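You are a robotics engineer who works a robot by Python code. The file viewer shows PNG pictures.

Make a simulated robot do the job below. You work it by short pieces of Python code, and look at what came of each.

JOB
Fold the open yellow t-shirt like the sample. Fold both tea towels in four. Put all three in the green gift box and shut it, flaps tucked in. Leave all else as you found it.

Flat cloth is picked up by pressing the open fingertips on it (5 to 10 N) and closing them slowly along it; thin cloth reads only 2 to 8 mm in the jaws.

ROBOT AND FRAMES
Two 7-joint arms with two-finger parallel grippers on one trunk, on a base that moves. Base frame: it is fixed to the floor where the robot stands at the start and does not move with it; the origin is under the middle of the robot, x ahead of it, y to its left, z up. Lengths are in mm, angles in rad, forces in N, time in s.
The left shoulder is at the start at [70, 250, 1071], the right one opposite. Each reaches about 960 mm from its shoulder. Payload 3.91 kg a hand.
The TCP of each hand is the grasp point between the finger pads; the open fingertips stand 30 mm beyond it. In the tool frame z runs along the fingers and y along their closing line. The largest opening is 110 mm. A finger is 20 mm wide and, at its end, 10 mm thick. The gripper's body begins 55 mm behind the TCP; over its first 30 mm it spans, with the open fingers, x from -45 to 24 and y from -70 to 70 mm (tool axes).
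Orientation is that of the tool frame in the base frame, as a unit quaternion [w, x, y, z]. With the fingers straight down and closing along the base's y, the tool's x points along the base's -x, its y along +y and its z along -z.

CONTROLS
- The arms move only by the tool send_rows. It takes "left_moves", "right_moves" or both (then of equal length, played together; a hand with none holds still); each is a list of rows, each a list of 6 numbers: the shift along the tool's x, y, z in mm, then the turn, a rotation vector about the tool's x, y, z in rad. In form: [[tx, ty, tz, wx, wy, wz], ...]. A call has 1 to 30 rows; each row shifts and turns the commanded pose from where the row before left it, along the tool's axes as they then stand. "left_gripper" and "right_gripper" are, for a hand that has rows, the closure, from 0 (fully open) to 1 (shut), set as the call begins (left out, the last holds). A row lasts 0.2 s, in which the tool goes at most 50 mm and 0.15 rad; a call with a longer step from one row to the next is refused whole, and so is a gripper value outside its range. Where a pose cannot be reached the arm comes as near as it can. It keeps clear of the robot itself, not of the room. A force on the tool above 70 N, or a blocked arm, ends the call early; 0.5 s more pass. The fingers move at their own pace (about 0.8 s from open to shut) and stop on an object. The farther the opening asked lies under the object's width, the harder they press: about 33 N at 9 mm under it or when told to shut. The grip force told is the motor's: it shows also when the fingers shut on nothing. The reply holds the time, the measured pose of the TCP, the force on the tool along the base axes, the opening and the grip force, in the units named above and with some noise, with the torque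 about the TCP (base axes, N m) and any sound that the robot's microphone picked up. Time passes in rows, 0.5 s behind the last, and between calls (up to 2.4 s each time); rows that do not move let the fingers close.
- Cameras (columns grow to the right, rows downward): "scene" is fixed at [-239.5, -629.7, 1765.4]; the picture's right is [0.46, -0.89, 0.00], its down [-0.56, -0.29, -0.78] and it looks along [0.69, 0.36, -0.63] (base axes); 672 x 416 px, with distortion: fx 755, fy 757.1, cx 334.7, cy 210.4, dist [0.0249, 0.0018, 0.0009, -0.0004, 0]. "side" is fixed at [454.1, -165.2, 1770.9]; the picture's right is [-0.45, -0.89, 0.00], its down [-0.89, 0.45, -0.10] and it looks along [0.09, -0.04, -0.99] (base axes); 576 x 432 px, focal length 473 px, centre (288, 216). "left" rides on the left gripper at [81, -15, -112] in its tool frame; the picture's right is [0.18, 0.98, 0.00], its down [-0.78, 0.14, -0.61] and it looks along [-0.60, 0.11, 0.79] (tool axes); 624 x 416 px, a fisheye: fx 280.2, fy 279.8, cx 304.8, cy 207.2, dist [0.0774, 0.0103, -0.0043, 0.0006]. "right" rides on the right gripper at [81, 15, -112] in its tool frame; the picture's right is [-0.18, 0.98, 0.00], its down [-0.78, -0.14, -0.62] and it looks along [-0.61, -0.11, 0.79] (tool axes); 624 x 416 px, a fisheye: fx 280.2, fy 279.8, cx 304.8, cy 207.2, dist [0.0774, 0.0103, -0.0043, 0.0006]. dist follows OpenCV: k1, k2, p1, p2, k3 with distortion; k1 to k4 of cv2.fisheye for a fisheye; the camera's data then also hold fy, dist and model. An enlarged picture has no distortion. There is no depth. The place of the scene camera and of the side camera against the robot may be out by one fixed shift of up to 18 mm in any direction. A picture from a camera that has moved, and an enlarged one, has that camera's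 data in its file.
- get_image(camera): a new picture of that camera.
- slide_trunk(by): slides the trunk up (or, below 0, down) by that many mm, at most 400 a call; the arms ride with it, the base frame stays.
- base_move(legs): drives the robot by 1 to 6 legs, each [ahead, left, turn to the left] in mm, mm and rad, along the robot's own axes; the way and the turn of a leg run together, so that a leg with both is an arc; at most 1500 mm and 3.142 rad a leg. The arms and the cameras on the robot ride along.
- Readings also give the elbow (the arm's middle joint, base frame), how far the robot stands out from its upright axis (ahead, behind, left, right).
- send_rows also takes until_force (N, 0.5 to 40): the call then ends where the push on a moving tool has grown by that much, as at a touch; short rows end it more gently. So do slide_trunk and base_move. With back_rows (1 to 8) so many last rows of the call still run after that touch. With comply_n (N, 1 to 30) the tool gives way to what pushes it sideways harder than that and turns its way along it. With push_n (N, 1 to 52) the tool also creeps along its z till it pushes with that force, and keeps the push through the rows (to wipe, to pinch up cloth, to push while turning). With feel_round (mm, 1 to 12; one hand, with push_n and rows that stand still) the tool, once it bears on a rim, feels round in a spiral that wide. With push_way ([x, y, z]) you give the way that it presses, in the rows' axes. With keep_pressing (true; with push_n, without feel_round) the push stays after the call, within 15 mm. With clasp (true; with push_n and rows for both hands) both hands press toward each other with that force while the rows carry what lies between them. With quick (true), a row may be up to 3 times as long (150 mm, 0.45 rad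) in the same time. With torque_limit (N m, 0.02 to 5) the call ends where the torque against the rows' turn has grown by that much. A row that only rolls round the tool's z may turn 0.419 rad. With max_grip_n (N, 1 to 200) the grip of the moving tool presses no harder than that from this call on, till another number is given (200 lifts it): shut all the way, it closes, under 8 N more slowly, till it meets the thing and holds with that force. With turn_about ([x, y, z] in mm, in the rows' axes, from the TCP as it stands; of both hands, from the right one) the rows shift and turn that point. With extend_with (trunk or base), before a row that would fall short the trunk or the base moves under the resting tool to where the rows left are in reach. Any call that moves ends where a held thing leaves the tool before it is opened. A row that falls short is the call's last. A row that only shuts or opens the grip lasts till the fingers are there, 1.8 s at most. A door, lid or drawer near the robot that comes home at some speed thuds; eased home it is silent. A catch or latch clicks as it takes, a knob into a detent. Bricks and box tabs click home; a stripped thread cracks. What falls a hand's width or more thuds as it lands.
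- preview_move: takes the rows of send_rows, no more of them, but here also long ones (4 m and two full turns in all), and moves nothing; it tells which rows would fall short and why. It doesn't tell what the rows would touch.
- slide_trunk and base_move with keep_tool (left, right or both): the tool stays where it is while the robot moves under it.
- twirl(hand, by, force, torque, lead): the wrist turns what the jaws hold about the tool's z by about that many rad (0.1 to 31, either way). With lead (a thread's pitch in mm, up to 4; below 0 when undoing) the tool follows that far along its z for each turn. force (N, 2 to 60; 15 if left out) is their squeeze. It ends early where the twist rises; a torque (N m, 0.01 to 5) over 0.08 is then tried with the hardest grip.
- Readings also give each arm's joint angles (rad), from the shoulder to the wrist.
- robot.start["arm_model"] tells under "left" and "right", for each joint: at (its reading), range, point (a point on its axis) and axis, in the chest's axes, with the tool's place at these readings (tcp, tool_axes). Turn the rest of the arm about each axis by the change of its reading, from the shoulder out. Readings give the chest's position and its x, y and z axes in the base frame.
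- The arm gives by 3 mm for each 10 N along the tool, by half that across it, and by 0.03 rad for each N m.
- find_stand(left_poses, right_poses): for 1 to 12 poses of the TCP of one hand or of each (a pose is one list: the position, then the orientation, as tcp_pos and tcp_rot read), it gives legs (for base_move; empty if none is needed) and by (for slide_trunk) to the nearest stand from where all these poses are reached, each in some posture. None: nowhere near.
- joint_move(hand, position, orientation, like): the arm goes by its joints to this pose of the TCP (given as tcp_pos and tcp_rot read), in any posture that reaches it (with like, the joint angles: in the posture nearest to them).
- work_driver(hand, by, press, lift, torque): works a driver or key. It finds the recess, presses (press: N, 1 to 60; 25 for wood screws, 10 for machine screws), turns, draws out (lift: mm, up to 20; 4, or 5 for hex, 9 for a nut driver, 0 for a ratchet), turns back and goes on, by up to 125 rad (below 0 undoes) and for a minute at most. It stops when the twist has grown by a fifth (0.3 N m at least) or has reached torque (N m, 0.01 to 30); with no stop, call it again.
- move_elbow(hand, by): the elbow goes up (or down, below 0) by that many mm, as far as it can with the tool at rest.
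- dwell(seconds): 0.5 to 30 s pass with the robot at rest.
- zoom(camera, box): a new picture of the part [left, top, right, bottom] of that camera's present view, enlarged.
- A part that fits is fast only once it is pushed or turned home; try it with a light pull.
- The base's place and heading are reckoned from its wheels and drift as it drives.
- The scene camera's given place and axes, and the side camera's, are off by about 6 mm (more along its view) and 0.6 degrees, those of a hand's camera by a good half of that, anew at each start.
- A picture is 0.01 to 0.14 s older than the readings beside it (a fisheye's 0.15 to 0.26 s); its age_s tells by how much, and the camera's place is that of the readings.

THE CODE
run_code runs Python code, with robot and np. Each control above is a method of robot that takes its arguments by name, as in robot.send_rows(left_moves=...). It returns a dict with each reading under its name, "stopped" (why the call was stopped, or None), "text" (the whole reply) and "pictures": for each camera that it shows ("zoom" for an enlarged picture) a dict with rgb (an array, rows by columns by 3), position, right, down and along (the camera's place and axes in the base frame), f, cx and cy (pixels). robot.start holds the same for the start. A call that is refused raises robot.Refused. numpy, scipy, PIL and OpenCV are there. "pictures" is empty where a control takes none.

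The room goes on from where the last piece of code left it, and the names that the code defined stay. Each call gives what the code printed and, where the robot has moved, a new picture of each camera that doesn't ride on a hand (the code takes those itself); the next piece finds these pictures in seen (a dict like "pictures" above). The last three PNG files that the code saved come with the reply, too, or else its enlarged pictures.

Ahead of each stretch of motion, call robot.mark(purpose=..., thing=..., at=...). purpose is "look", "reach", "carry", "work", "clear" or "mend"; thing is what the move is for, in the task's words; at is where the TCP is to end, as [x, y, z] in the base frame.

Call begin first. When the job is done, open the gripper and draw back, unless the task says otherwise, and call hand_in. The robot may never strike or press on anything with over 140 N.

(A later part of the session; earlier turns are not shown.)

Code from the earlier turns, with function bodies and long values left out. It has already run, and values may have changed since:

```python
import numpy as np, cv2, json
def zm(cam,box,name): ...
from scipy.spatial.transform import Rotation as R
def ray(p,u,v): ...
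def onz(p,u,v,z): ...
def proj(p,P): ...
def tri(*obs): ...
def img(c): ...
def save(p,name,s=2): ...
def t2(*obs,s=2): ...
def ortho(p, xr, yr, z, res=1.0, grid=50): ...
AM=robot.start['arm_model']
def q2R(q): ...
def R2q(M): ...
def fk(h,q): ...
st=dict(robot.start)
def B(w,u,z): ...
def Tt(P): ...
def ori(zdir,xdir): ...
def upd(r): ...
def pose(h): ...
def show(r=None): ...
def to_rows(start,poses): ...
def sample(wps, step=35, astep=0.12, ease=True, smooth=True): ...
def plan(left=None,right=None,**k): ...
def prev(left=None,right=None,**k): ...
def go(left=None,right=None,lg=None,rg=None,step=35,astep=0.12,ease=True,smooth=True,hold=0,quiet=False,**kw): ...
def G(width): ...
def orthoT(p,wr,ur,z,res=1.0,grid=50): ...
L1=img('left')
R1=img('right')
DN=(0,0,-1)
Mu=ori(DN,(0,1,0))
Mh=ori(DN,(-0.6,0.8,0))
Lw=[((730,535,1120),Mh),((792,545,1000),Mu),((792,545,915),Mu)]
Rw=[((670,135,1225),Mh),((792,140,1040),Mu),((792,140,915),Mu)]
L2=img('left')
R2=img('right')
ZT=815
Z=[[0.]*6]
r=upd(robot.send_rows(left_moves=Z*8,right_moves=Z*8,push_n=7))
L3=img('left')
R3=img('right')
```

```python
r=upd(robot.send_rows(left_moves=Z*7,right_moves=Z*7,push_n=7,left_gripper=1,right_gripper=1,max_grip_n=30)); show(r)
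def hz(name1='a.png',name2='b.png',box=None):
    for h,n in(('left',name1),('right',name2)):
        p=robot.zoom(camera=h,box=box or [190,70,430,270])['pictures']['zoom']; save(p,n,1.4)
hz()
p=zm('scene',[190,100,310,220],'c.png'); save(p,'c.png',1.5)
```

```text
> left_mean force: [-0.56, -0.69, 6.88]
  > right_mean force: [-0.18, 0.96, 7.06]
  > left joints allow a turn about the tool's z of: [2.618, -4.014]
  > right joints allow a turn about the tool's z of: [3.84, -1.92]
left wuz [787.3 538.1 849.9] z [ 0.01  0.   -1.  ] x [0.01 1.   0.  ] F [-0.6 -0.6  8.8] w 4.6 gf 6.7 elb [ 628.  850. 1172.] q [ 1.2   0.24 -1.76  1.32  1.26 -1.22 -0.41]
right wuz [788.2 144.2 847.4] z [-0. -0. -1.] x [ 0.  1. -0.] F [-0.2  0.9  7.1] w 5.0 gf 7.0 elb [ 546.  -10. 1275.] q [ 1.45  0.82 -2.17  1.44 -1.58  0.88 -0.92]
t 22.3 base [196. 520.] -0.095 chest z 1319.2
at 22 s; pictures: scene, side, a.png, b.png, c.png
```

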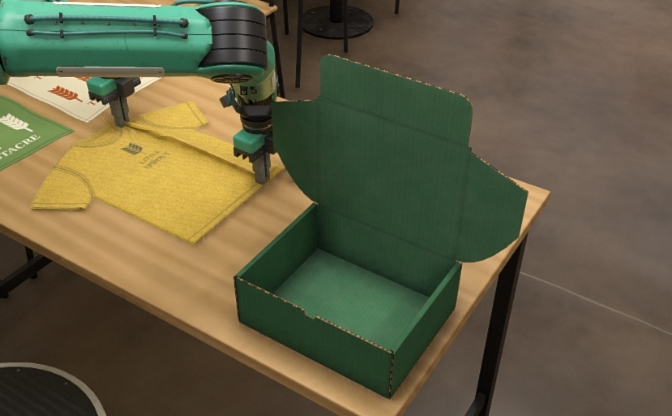

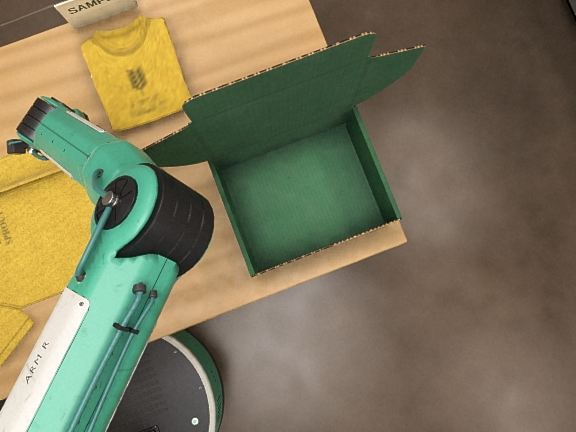

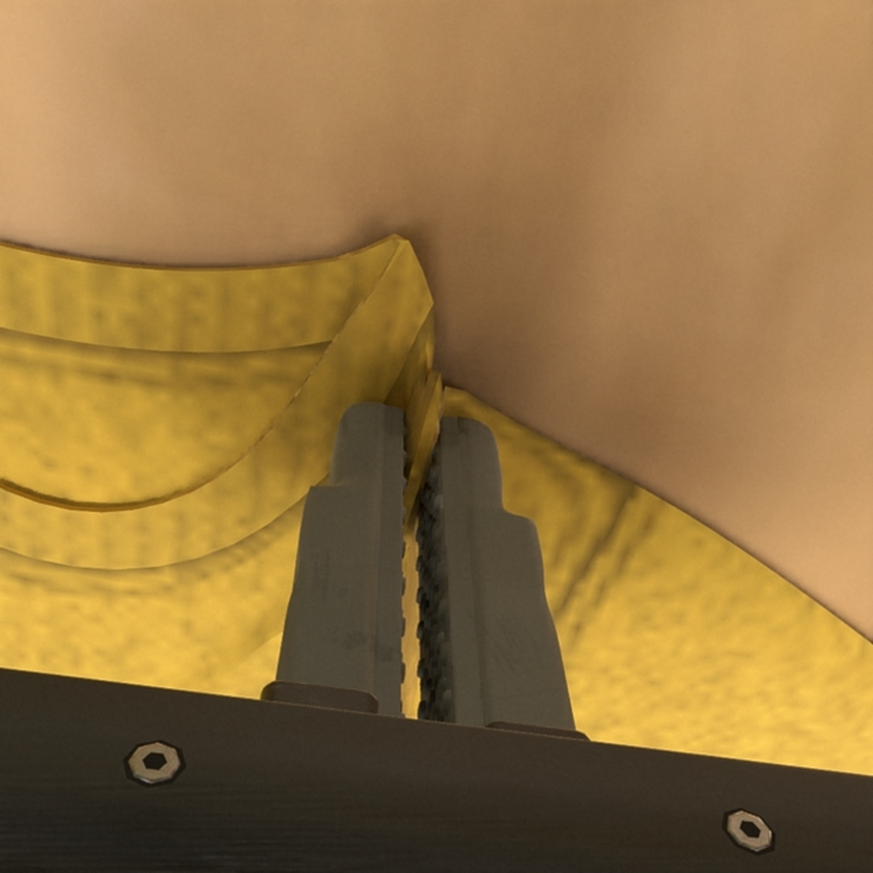

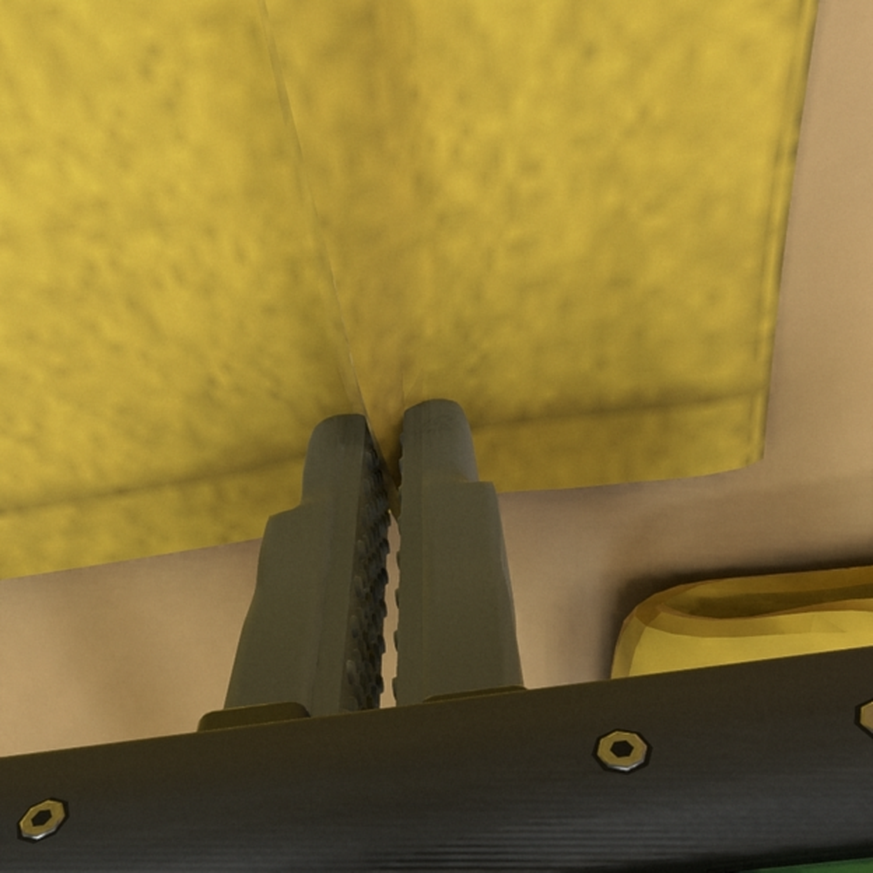

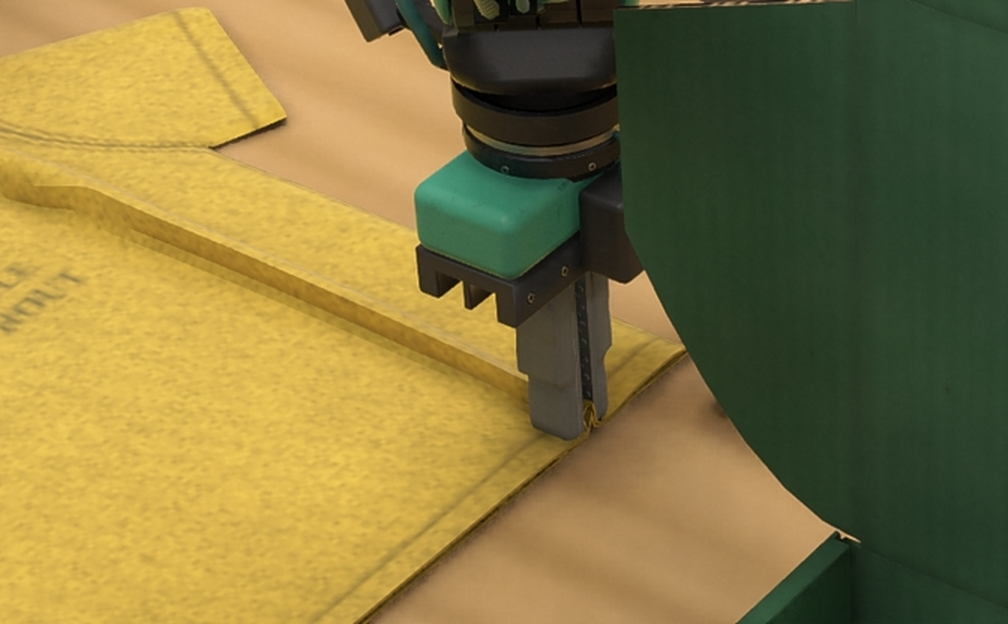

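```python
robot.mark(purpose='work',thing='open yellow t-shirt',at=[float(v) for v in B(880,545,1200)])
Lw=[((790,541,900),Mu),((830,545,1050),Mu),((880,545,1200),Mu)]
Rw=[((790,144,900),Mu),((830,147,1050),Mu),((880,147,1200),Mu)]
prev(Lw,Rw)
r=go(Lw,Rw,step=22)
hz(box=[60,0,560,400])
p=zm('scene',[60,0,340,200],'c.png'); save(p,'c.png',1.5)
```

```text
12 rows: every row is in reach
  > left joints allow a turn about the tool's z of: [2.269, -3.491]
  > right joints allow a turn about the tool's z of: [4.189, -1.92]
left wuz [ 881.2  547.8 1195.6] z [-0. -0. -1.] x [-0.  1. -0.] F [ 0.1 -1.5 -0.4] w 4.3 gf 5.4 elb [ 656.  845. 1351.] q [ 1.65  0.23 -1.51  1.22  1.61 -1.67 -0.58]
right wuz [ 879.4  146.5 1197.2] z [ 0.  0. -1.] x [-0.  1.  0.] F [ 0.2  1.3 -0.2] w 5.0 gf 6.3 elb [ 536.   -6. 1416.] q [ 1.94  0.82 -1.98  1.36 -1.3   1.48 -1.09]
t 26.9 base [196. 520.] -0.095 chest z 1319.3
at 28 s; pictures: scene, side, a.png, b.png, c.png
```

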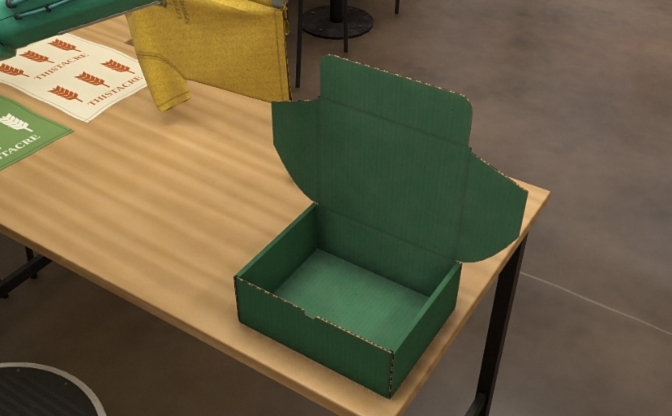

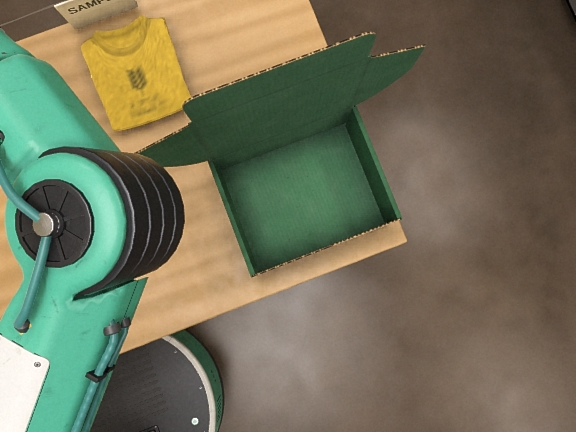

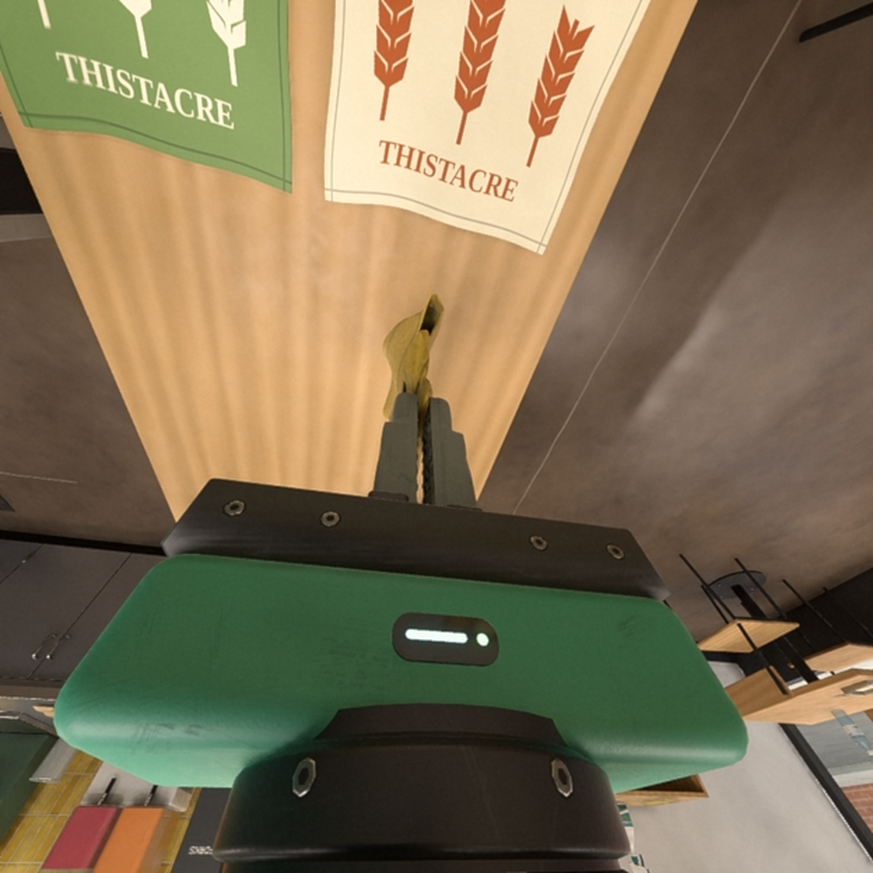

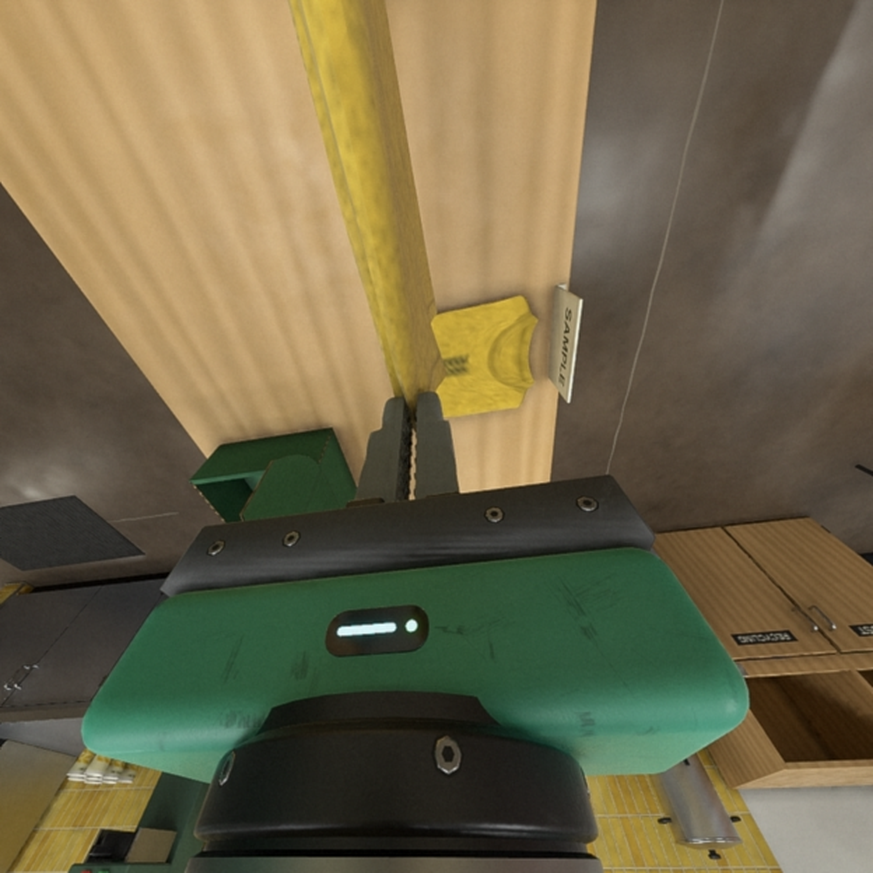

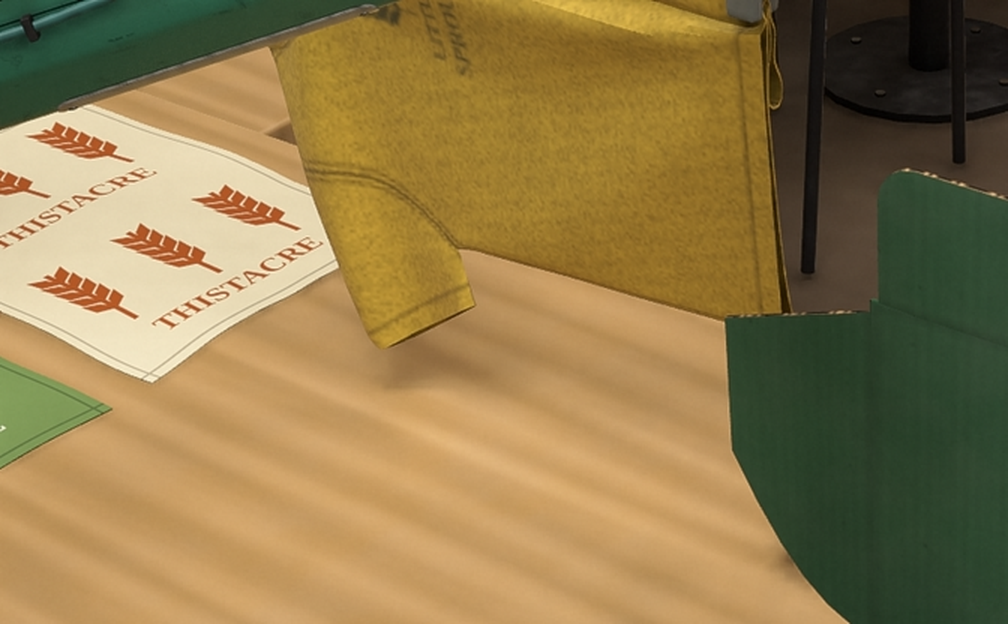

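```python
def tw(deg,xd=(0,1,0)):  # fingers tilted toward +w by deg
    a=np.radians(deg); return ori((np.sin(a),0,-np.cos(a)),xd)
def ft(w,u,z,M):  # pose from the fingertip point
    return (tuple(np.array([w,u,z])-30*Tt(M[:,2])),M)
tr=[(868,1140,0),(785,1057,6),(700,975,16),(620,900,30),(562,850,41),(536,837,45)]
Lw=[ft(w,545,z,tw(a)) for w,z,a in tr]; Rw=[ft(w,147,z,tw(a)) for w,z,a in tr]
prev(Lw,Rw,step=22)
robot.mark(purpose='work',thing='open yellow t-shirt',at=[float(v) for v in B(*Lw[-1][0])])
r=go(Lw,Rw,step=22)
hz(box=[60,0,560,400])
p=zm('scene',[0,80,300,280],'c.png'); save(p,'c.png',1.5)
```

```text
24 rows: right hand would fall short: row 19 (row 19: joint 5 at its end (1 is at the shoulder); short by 6.0 mm and 0.017 rad; another posture of the arm reaches the last pose; with extend_with the robot looks for a place from which the rows are in reach)
  > right hand out of reach, approached as far as the arm can: row 19 (row 19: joint 5 at its end (1 is at the shoulder); short by 6.0 mm and 0.017 rad)
  > left joints allow a turn about the tool's z of: [4.189, -4.014]
  > right joints allow a turn about the tool's z of: [3.142, -2.793]
left wuz [593.8 544.2 916.2] z [ 0.53 -0.   -0.85] x [ 0.  1. -0.] F [ 0.1 -0.7  0.1] w 4.3 gf 6.0 elb [ 621.  879. 1176.] q [ 1.21  0.31 -2.02  2.15  0.45 -1.58  0.48]
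right wuz [595.9 147.  920.4] z [ 0.52  0.   -0.86] x [-0.  1. -0.] F [ 0.3  0.3 -0.7] w 4.6 gf 6.4 elb [ 332. -120. 1280.] q [ 1.12  1.42 -1.94  2.3  -2.87  0.88 -0.12]
t 32.9 base [196. 520.] -0.095 chest z 1320.8
at 33 s; pictures: scene, side, a.png, b.png, c.png
```

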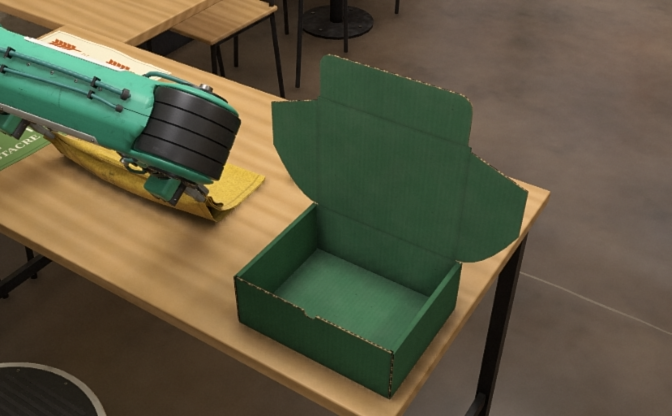

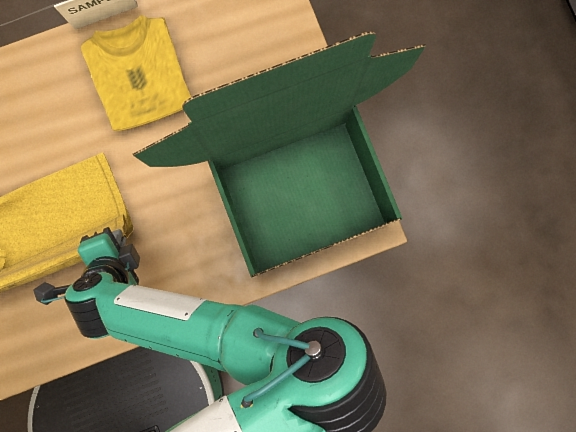

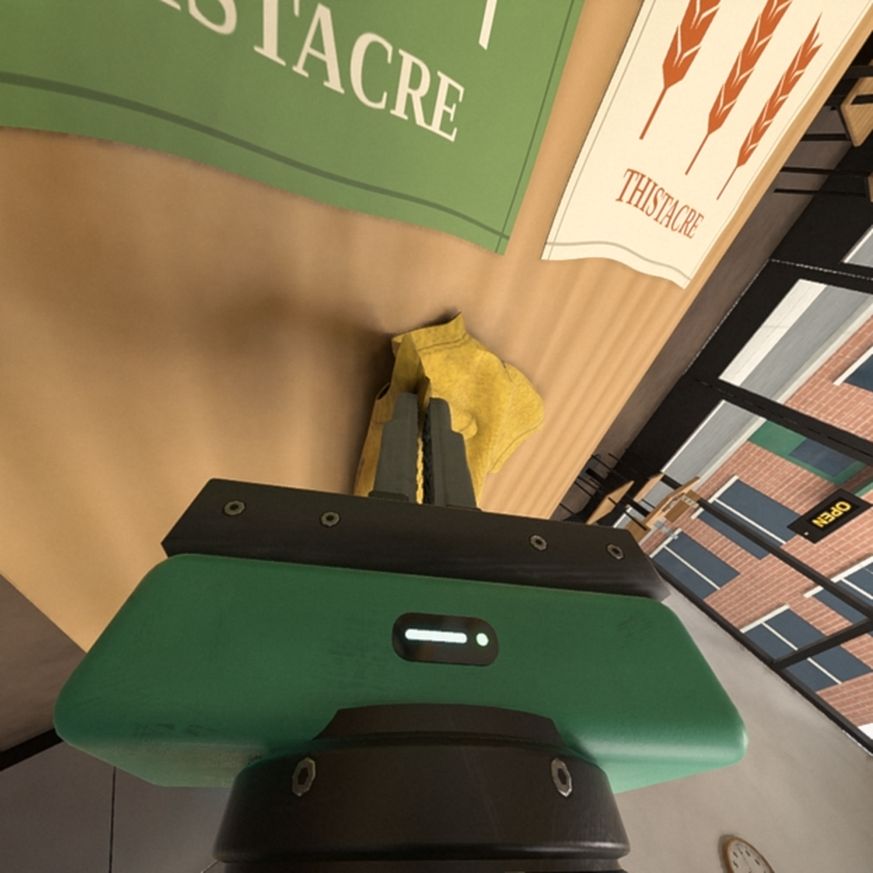

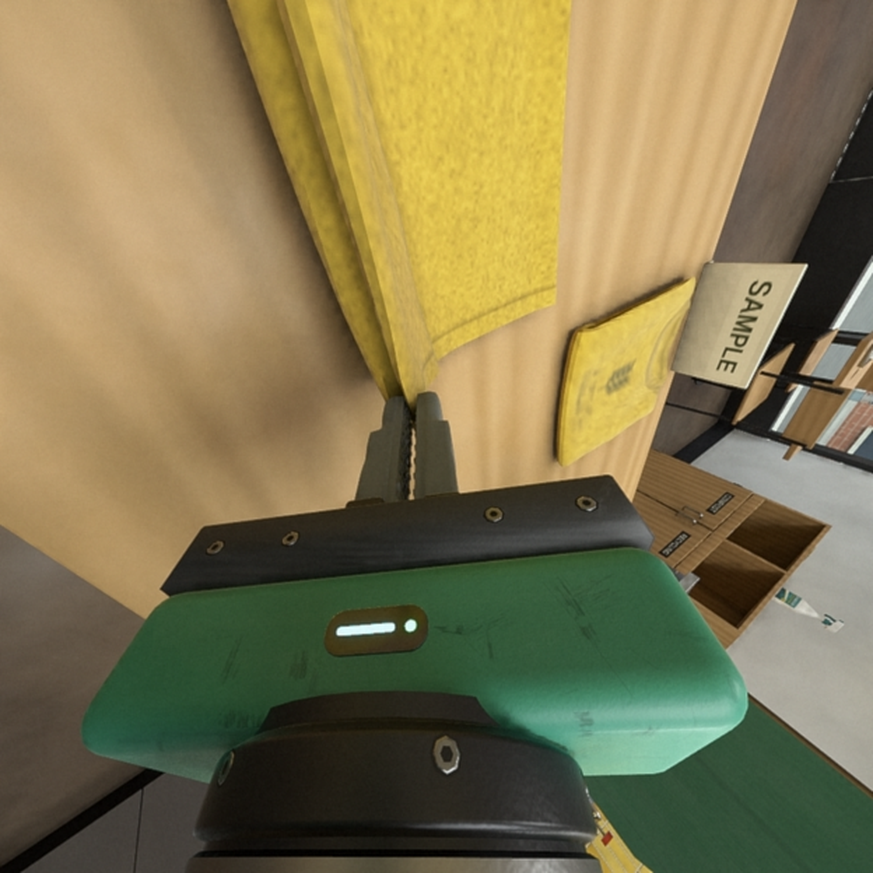

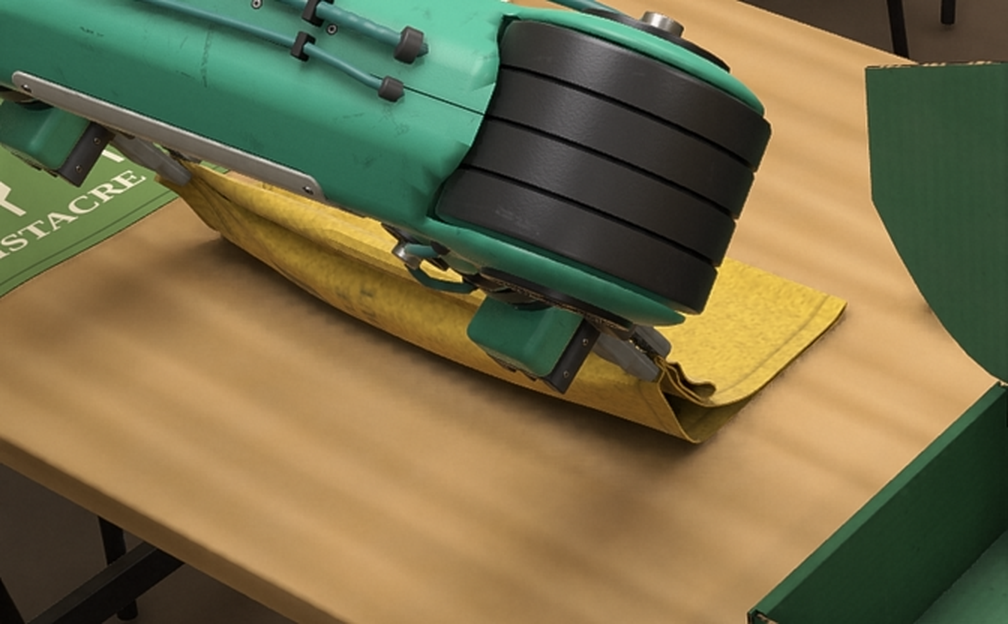

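```python
def chest():
    return np.array(st['chest position'],float), np.array(st['chest axes'],float).T
def ik(h,q,p,M,ch=None,it=60,bias=None):
    c,C=ch or chest(); pt=C.T@(p-c); Mt=C.T@M; q=np.array(q,float)
    for _ in range(it):
        P,Mm,pts,axs=fk(h,q)
        e=np.r_[(pt-P)/300,R.from_matrix(Mt@Mm.T).as_rotvec()]
        if np.linalg.norm(e)<1e-4: break
        J=np.vstack([np.cross(axs,P-pts).T/300,axs.T])
        dq=J.T@np.linalg.solve(J@J.T+1e-4*np.eye(6),e)
        q+=dq*min(1,0.3/np.abs(dq).max())
    return q,np.linalg.norm(e)
def links(h,q,ch=None):
    c,C=ch or chest(); P,M,pts,axs=fk(h,q)
    return [Tt(C@x+c) for x in (pts[1],pts[3],pts[5],P)]
def margin(h,q):
    rg=np.array(AM[h]['range']); return np.minimum(q-rg[:,0],rg[:,1]-q)
def swivel(h,q,p,M,ch=None,n=14,d=0.15):
    q0,_=ik(h,q,p,M,ch); out=[q0]
    for sgn in(1,-1):
        qq=q0.copy(); last=None
        for i in range(n):
            P,Mm,pts,axs=fk(h,qq); J=np.vstack([np.cross(axs,P-pts).T/300,axs.T]); nv=np.linalg.svd(J)[2][-1]
            if last is None: nv=nv*sgn*np.sign(nv[2])
            elif nv@last<0: nv=-nv
            last=nv; qq,_=ik(h,qq+nv*d,p,M,ch)
            out.append(qq.copy()) if sgn>0 else out.insert(0,qq.copy())
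    return out
def ok(left=None,right=None,**k):
    import io,contextlib
    b=io.StringIO()
    with contextlib.redirect_stdout(b): prev(left,right,**k)
    t=b.getvalue().strip(); print(t); return 'every row is in reach' in t
for a in (10,20,25,30,35,45):
    p,M=ft(536,147,835,tw(a)); q,e=ik('right',st['right_joint angles'],B(*p),M); print(a,q.round(2),links('right',q)[1].round())
p,M=ft(536,147,835,tw(30))
for q in swivel('right',st['right_joint angles'],B(*p),M,n=8,d=0.25): print(q.round(2),links('right',q)[1].round(),margin('right',q).min().round(2))
```

```text
10 [ 1.12  1.36 -2.02  2.22 -2.48  0.91 -0.34] [ 352. -115. 1269.]
20 [ 1.03  1.39 -2.03  2.27 -2.83  0.86 -0.12] [ 336. -119. 1268.]
25 [ 0.99  1.4  -2.03  2.28 -3.02  0.86 -0.  ] [ 331. -119. 1267.]
30 [ 0.94  1.4  -2.04  2.28 -3.21  0.86  0.12] [ 328. -119. 1264.]
35 [ 0.88  1.4  -2.05  2.27 -3.39  0.89  0.24] [ 326. -119. 1259.]
45 [ 0.79  1.37 -2.06  2.24 -3.73  0.99  0.46] [ 327. -116. 1246.]
[ 1.7   0.74 -3.17  2.28 -3.48  1.04  1.06] [ 560.    3. 1339.] -0.62
[ 1.7   0.88 -3.09  2.28 -3.45  0.99  0.89] [ 520.  -36. 1334.] -0.59
[ 1.67  1.02 -3.    2.28 -3.4   0.95  0.72] [ 477.  -67. 1323.] -0.54
[ 1.62  1.14 -2.88  2.28 -3.36  0.91  0.56] [ 437.  -89. 1311.] -0.5
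[ 1.53  1.24 -2.74  2.28 -3.31  0.89  0.42] [ 402. -104. 1297.] -0.45
[ 1.41  1.31 -2.57  2.28 -3.28  0.88  0.31] [ 374. -112. 1286.] -0.41
[ 1.26  1.35 -2.4   2.28 -3.25  0.87  0.23] [ 354. -116. 1277.] -0.39
[ 1.1   1.38 -2.22  2.28 -3.23  0.87  0.17] [ 340. -118. 1270.] -0.36
[ 0.94  1.4  -2.04  2.28 -3.21  0.86  0.12] [ 328. -119. 1264.] -0.35
[ 0.77  1.41 -1.86  2.28 -3.19  0.86  0.08] [ 318. -120. 1258.] -0.33
[ 0.6   1.42 -1.68  2.28 -3.18  0.86  0.04] [ 308. -120. 1254.] -0.32
[ 0.43  1.42 -1.5   2.28 -3.17  0.86  0.01] [ 300. -120. 1249.] -0.3
[ 0.26  1.41 -1.32  2.28 -3.15  0.86 -0.03] [ 291. -120. 1244.] -0.29
[ 0.1   1.4  -1.14  2.28 -3.14  0.86 -0.07] [ 281. -120. 1238.] -0.28
[-0.07  1.39 -0.96  2.28 -3.12  0.86 -0.12] [ 270. -119. 1232.] -0.26
[-0.23  1.36 -0.78  2.28 -3.1   0.86 -0.18] [ 257. -117. 1224.] -0.24
[-0.38  1.32 -0.6   2.28 -3.07  0.86 -0.25] [ 239. -113. 1212.] -0.21
at 33 s; pictures: none, as the robot has not moved
```

```python
Lw=[ft(570,545,855,tw(33)),ft(532,545,830,tw(35))]; Rw=[ft(570,147,855,tw(22)),ft(532,147,828,tw(17))]
if ok(Lw,Rw,step=20):
    r=go(Lw,Rw,step=20)
    hz(box=[60,0,560,400])
    p=zm('side',[0,110,240,330],'c.png'); save(p,'c.png',1.5)
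```

```text
7 rows: every row is in reach
  > left joints allow a turn about the tool's z of: [4.189, -4.014]
  > right joints allow a turn about the tool's z of: [3.316, -2.967]
left wuz [514.8 544.2 855.1] z [ 0.57 -0.   -0.82] x [-0.  1. -0.] F [ 0.4 -0.7  0. ] w 4.3 gf 5.3 elb [ 595.  849. 1109.] q [ 1.03  0.23 -2.16  2.13  0.22 -1.7   0.63]
right wuz [523.  146.5 856.9] z [ 0.29 -0.   -0.96] x [ 0.  1. -0.] F [0.6 0.2 0. ] w 4.6 gf 6.5 elb [ 339. -118. 1265.] q [ 1.02  1.38 -2.    2.26 -2.75  0.87 -0.18]
t 34.8 base [196. 520.] -0.095 chest z 1320.2
at 35 s; pictures: scene, side, a.png, b.png, c.png
```

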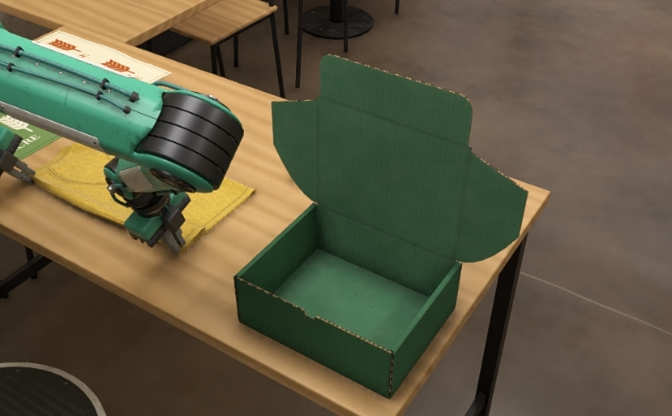

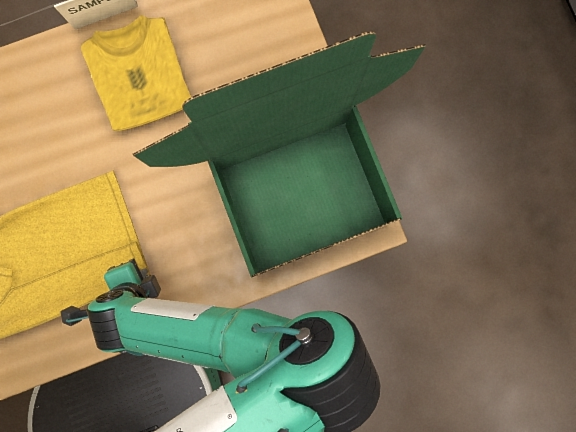

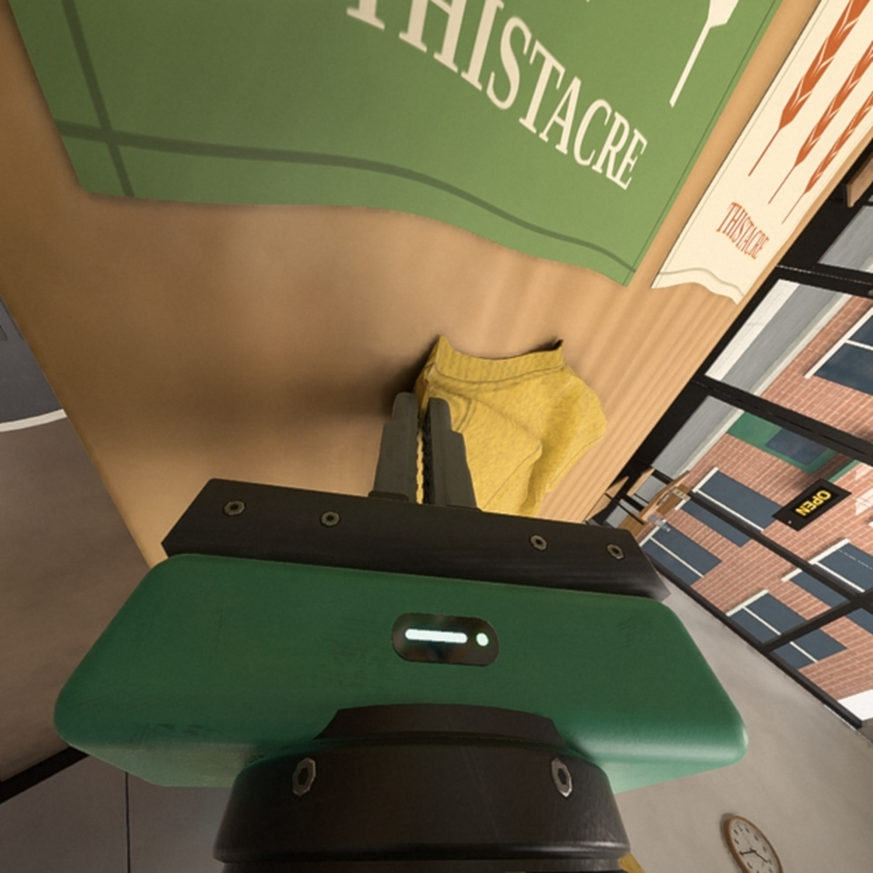

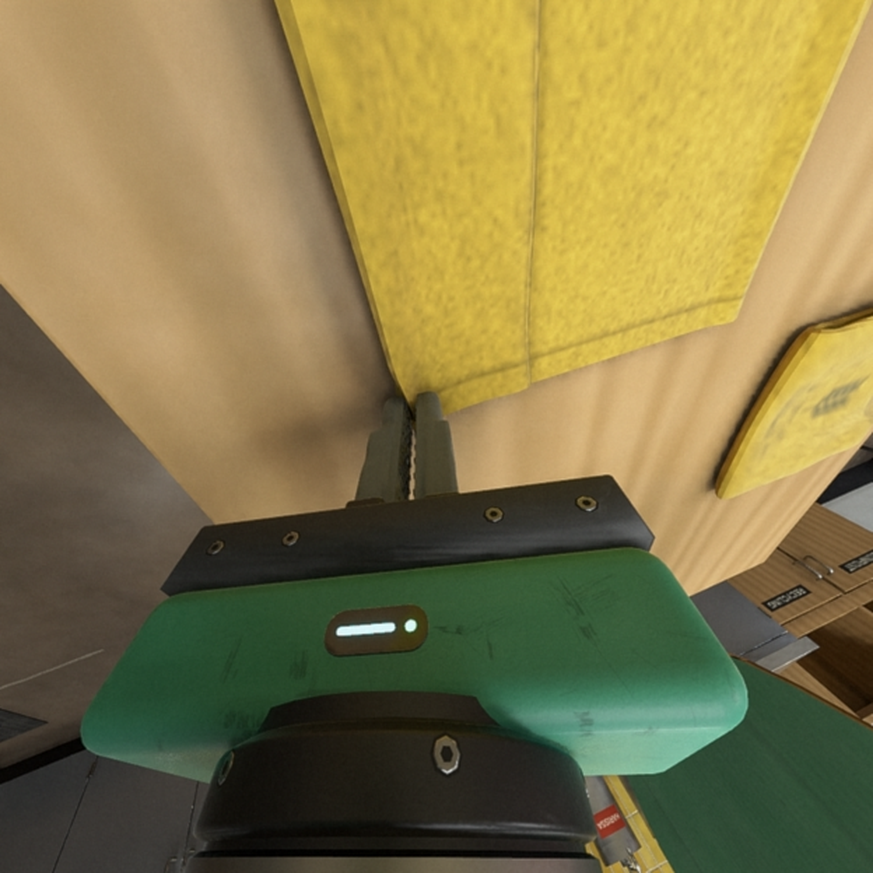

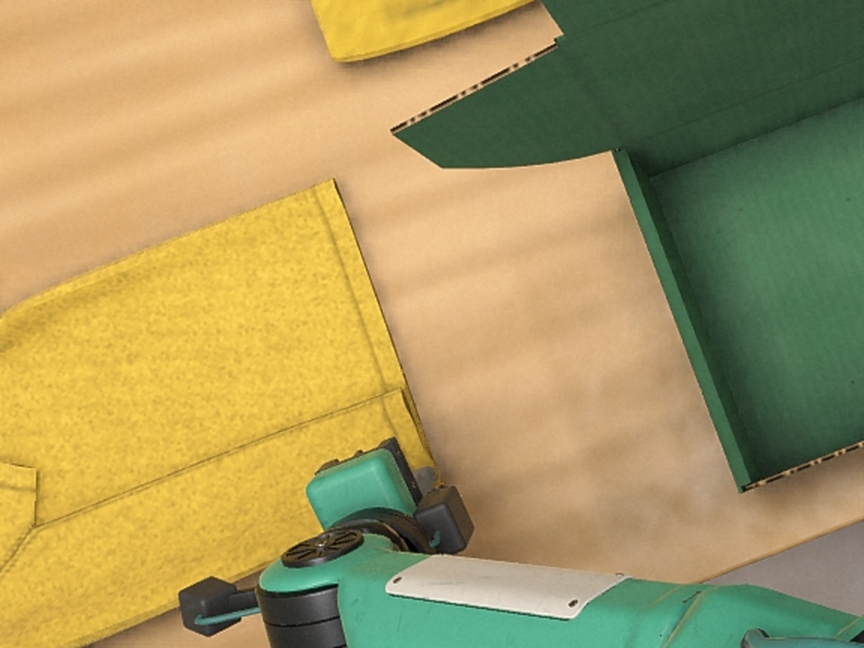

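```python
robot.mark(purpose='clear',thing='open yellow t-shirt',at=[float(v) for v in B(495,545,890)])
pl=Tt(pose('left')[0]); pr=Tt(pose('right')[0])
r=go([(tuple(pl),None)],[(tuple(pr),None)],lg=G(20),rg=G(20),quiet=True)
Lw=[((497,544,885),tw(33))]; Rw=[((512,147,890),tw(15))]
robot.mark(purpose='reach',thing='open yellow t-shirt',at=[float(v) for v in B(830,450,1000)])
Lw+=[((560,525,980),tw(20)),((790,470,1020),Mu)]; Rw+=[((580,150,980),tw(8)),((760,150,1000),Mu)]
if ok(Lw,Rw):
    r=go(Lw,Rw,step=38)
    L4=img('left');R4=img('right')
    ZT=817
    save(orthoT(L4,(450,950),(200,650),ZT+5,0.55,50),'a.png',1)
    save(orthoT(R4,(450,950),(50,400),ZT+5,0.55,50),'b.png',1)
    p=zm('scene',[0,80,300,280],'c.png'); save(p,'c.png',1.5)
```

```text
13 rows: every row is in reach
  > left joints allow a turn about the tool's z of: [2.618, -3.665]
  > right joints allow a turn about the tool's z of: [3.84, -2.094]
left wuz [ 789.5  469.8 1019.3] z [-0. -0. -1.] x [ 0.  1. -0.] F [-0.3 -0.   0.2] w 20.2 gf 0.0 elb [ 651.  817. 1230.] q [ 1.34  0.16 -1.54  1.42  1.35 -1.53 -0.32]
right wuz [ 758.8  149.8 1001.1] z [ 0.01  0.   -1.  ] x [0. 1. 0.] F [ 0.3  0.  -0.2] w 19.6 gf 0.1 elb [ 472.  -69. 1291.] q [ 1.44  1.07 -1.74  1.77 -1.7   1.31 -0.84]
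t 38.4 base [196. 520.] -0.095 chest z 1320.2
at 38 s; pictures: scene, side, a.png, b.png, c.png
```

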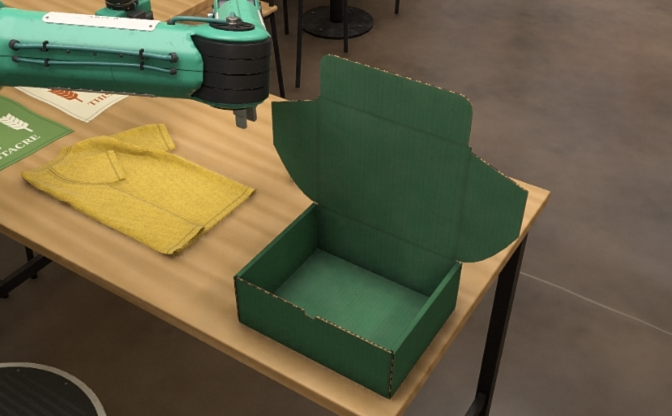

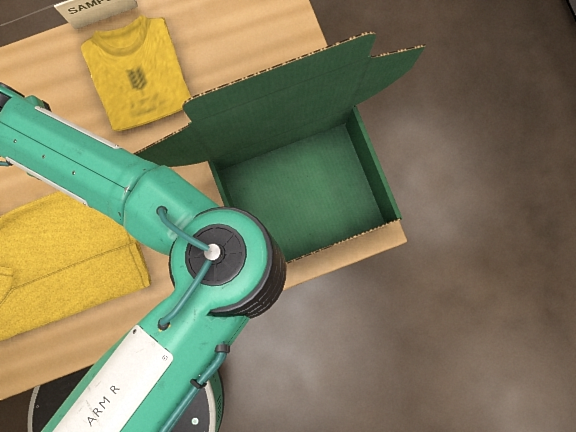

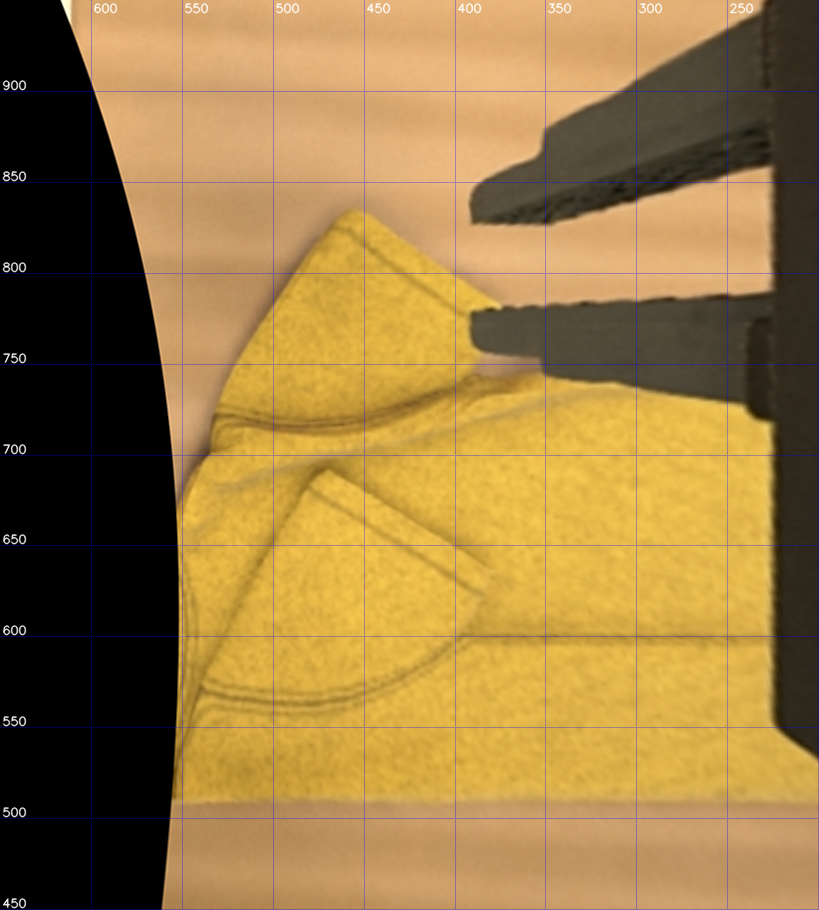

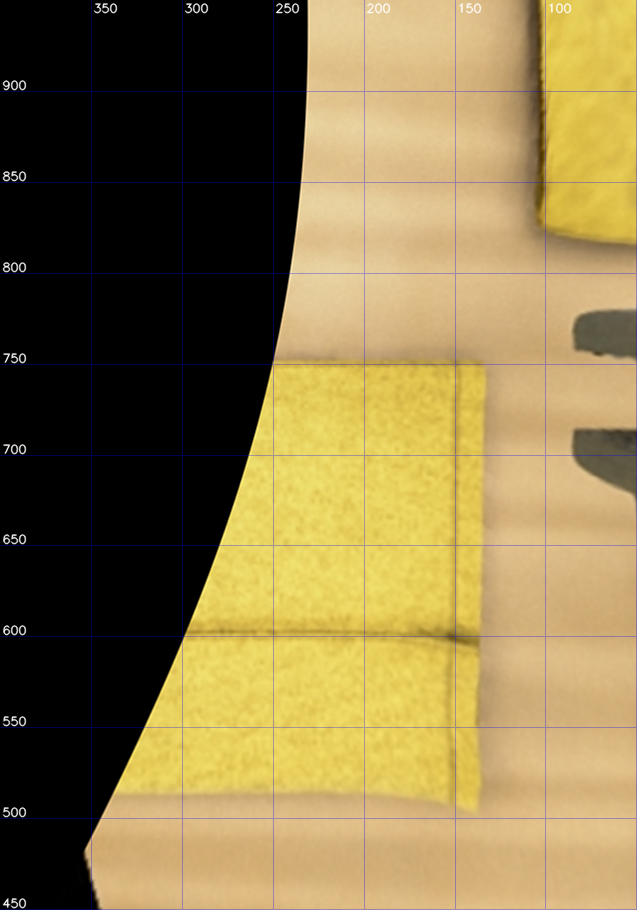

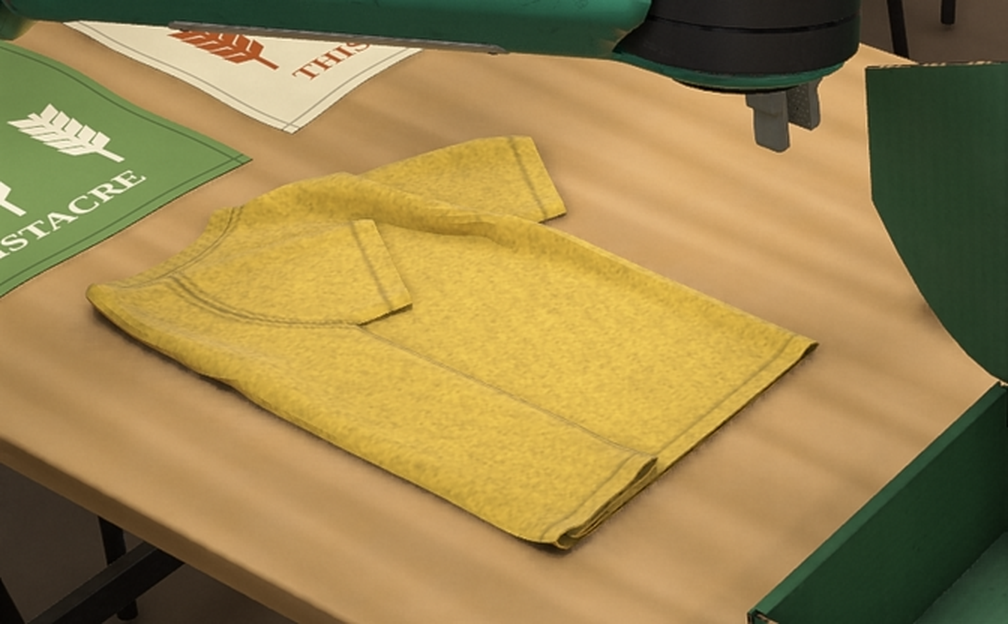

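```python
def press(hs=('left','right'),n=7,rows=6):
    r=upd(robot.send_rows(**{h+'_moves':Z*rows for h in hs},push_n=n))
    k=0
    while min(-pose(h)[1][:,2]@np.array(st[h+'_force']) for h in hs)<0.6*n and k<2 and not r['stopped']:
        r=upd(robot.send_rows(**{h+'_moves':Z*3 for h in hs},push_n=n)); k+=1
    show(r); return r
def pinch(hs=('left','right'),n=7,g=30,rows=4):
    r=upd(robot.send_rows(**{h+'_moves':Z*rows for h in hs},**{h+'_gripper':1 for h in hs},push_n=n,max_grip_n=g)); show(r); return r
robot.mark(purpose='reach',thing='open yellow t-shirt',at=[float(v) for v in B(808,453,850)])
Lw=[((808,453,858),Mu)]; Rw=[((742,147,856),Mu)]
if ok(Lw,Rw):
    r=go(Lw,Rw,lg=G(30),rg=G(30),step=38,quiet=True)
    press()
    hz()
```

```text
6 rows: every row is in reach
  > left_mean force: [0.08, -0.27, 3.11]
  > right_mean force: [-0.04, -0.37, 2.51]
  > left joints allow a turn about the tool's z of: [2.443, -3.84]
  > right joints allow a turn about the tool's z of: [3.84, -2.094]
left wuz [809.5 452.8 850.7] z [ 0. -0. -1.] x [ 0.  1. -0.] F [-0.1  0.1  7.4] w 30.3 gf 0.0 elb [ 626.  759. 1150.] q [ 1.13  0.02 -1.64  1.04  1.22 -1.29 -0.48]
right wuz [743.1 146.6 847.4] z [ 0.  0. -1.] x [-0.01  1.    0.  ] F [-0.9 -1.   9.1] w 29.8 gf 0.2 elb [ 490.  -46. 1232.] q [ 1.22  0.97 -1.83  1.59 -1.82  1.03 -0.86]
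t 42.1 base [196. 520.] -0.095 chest z 1321.0
at 42 s; pictures: scene, side, a.png, b.png
```

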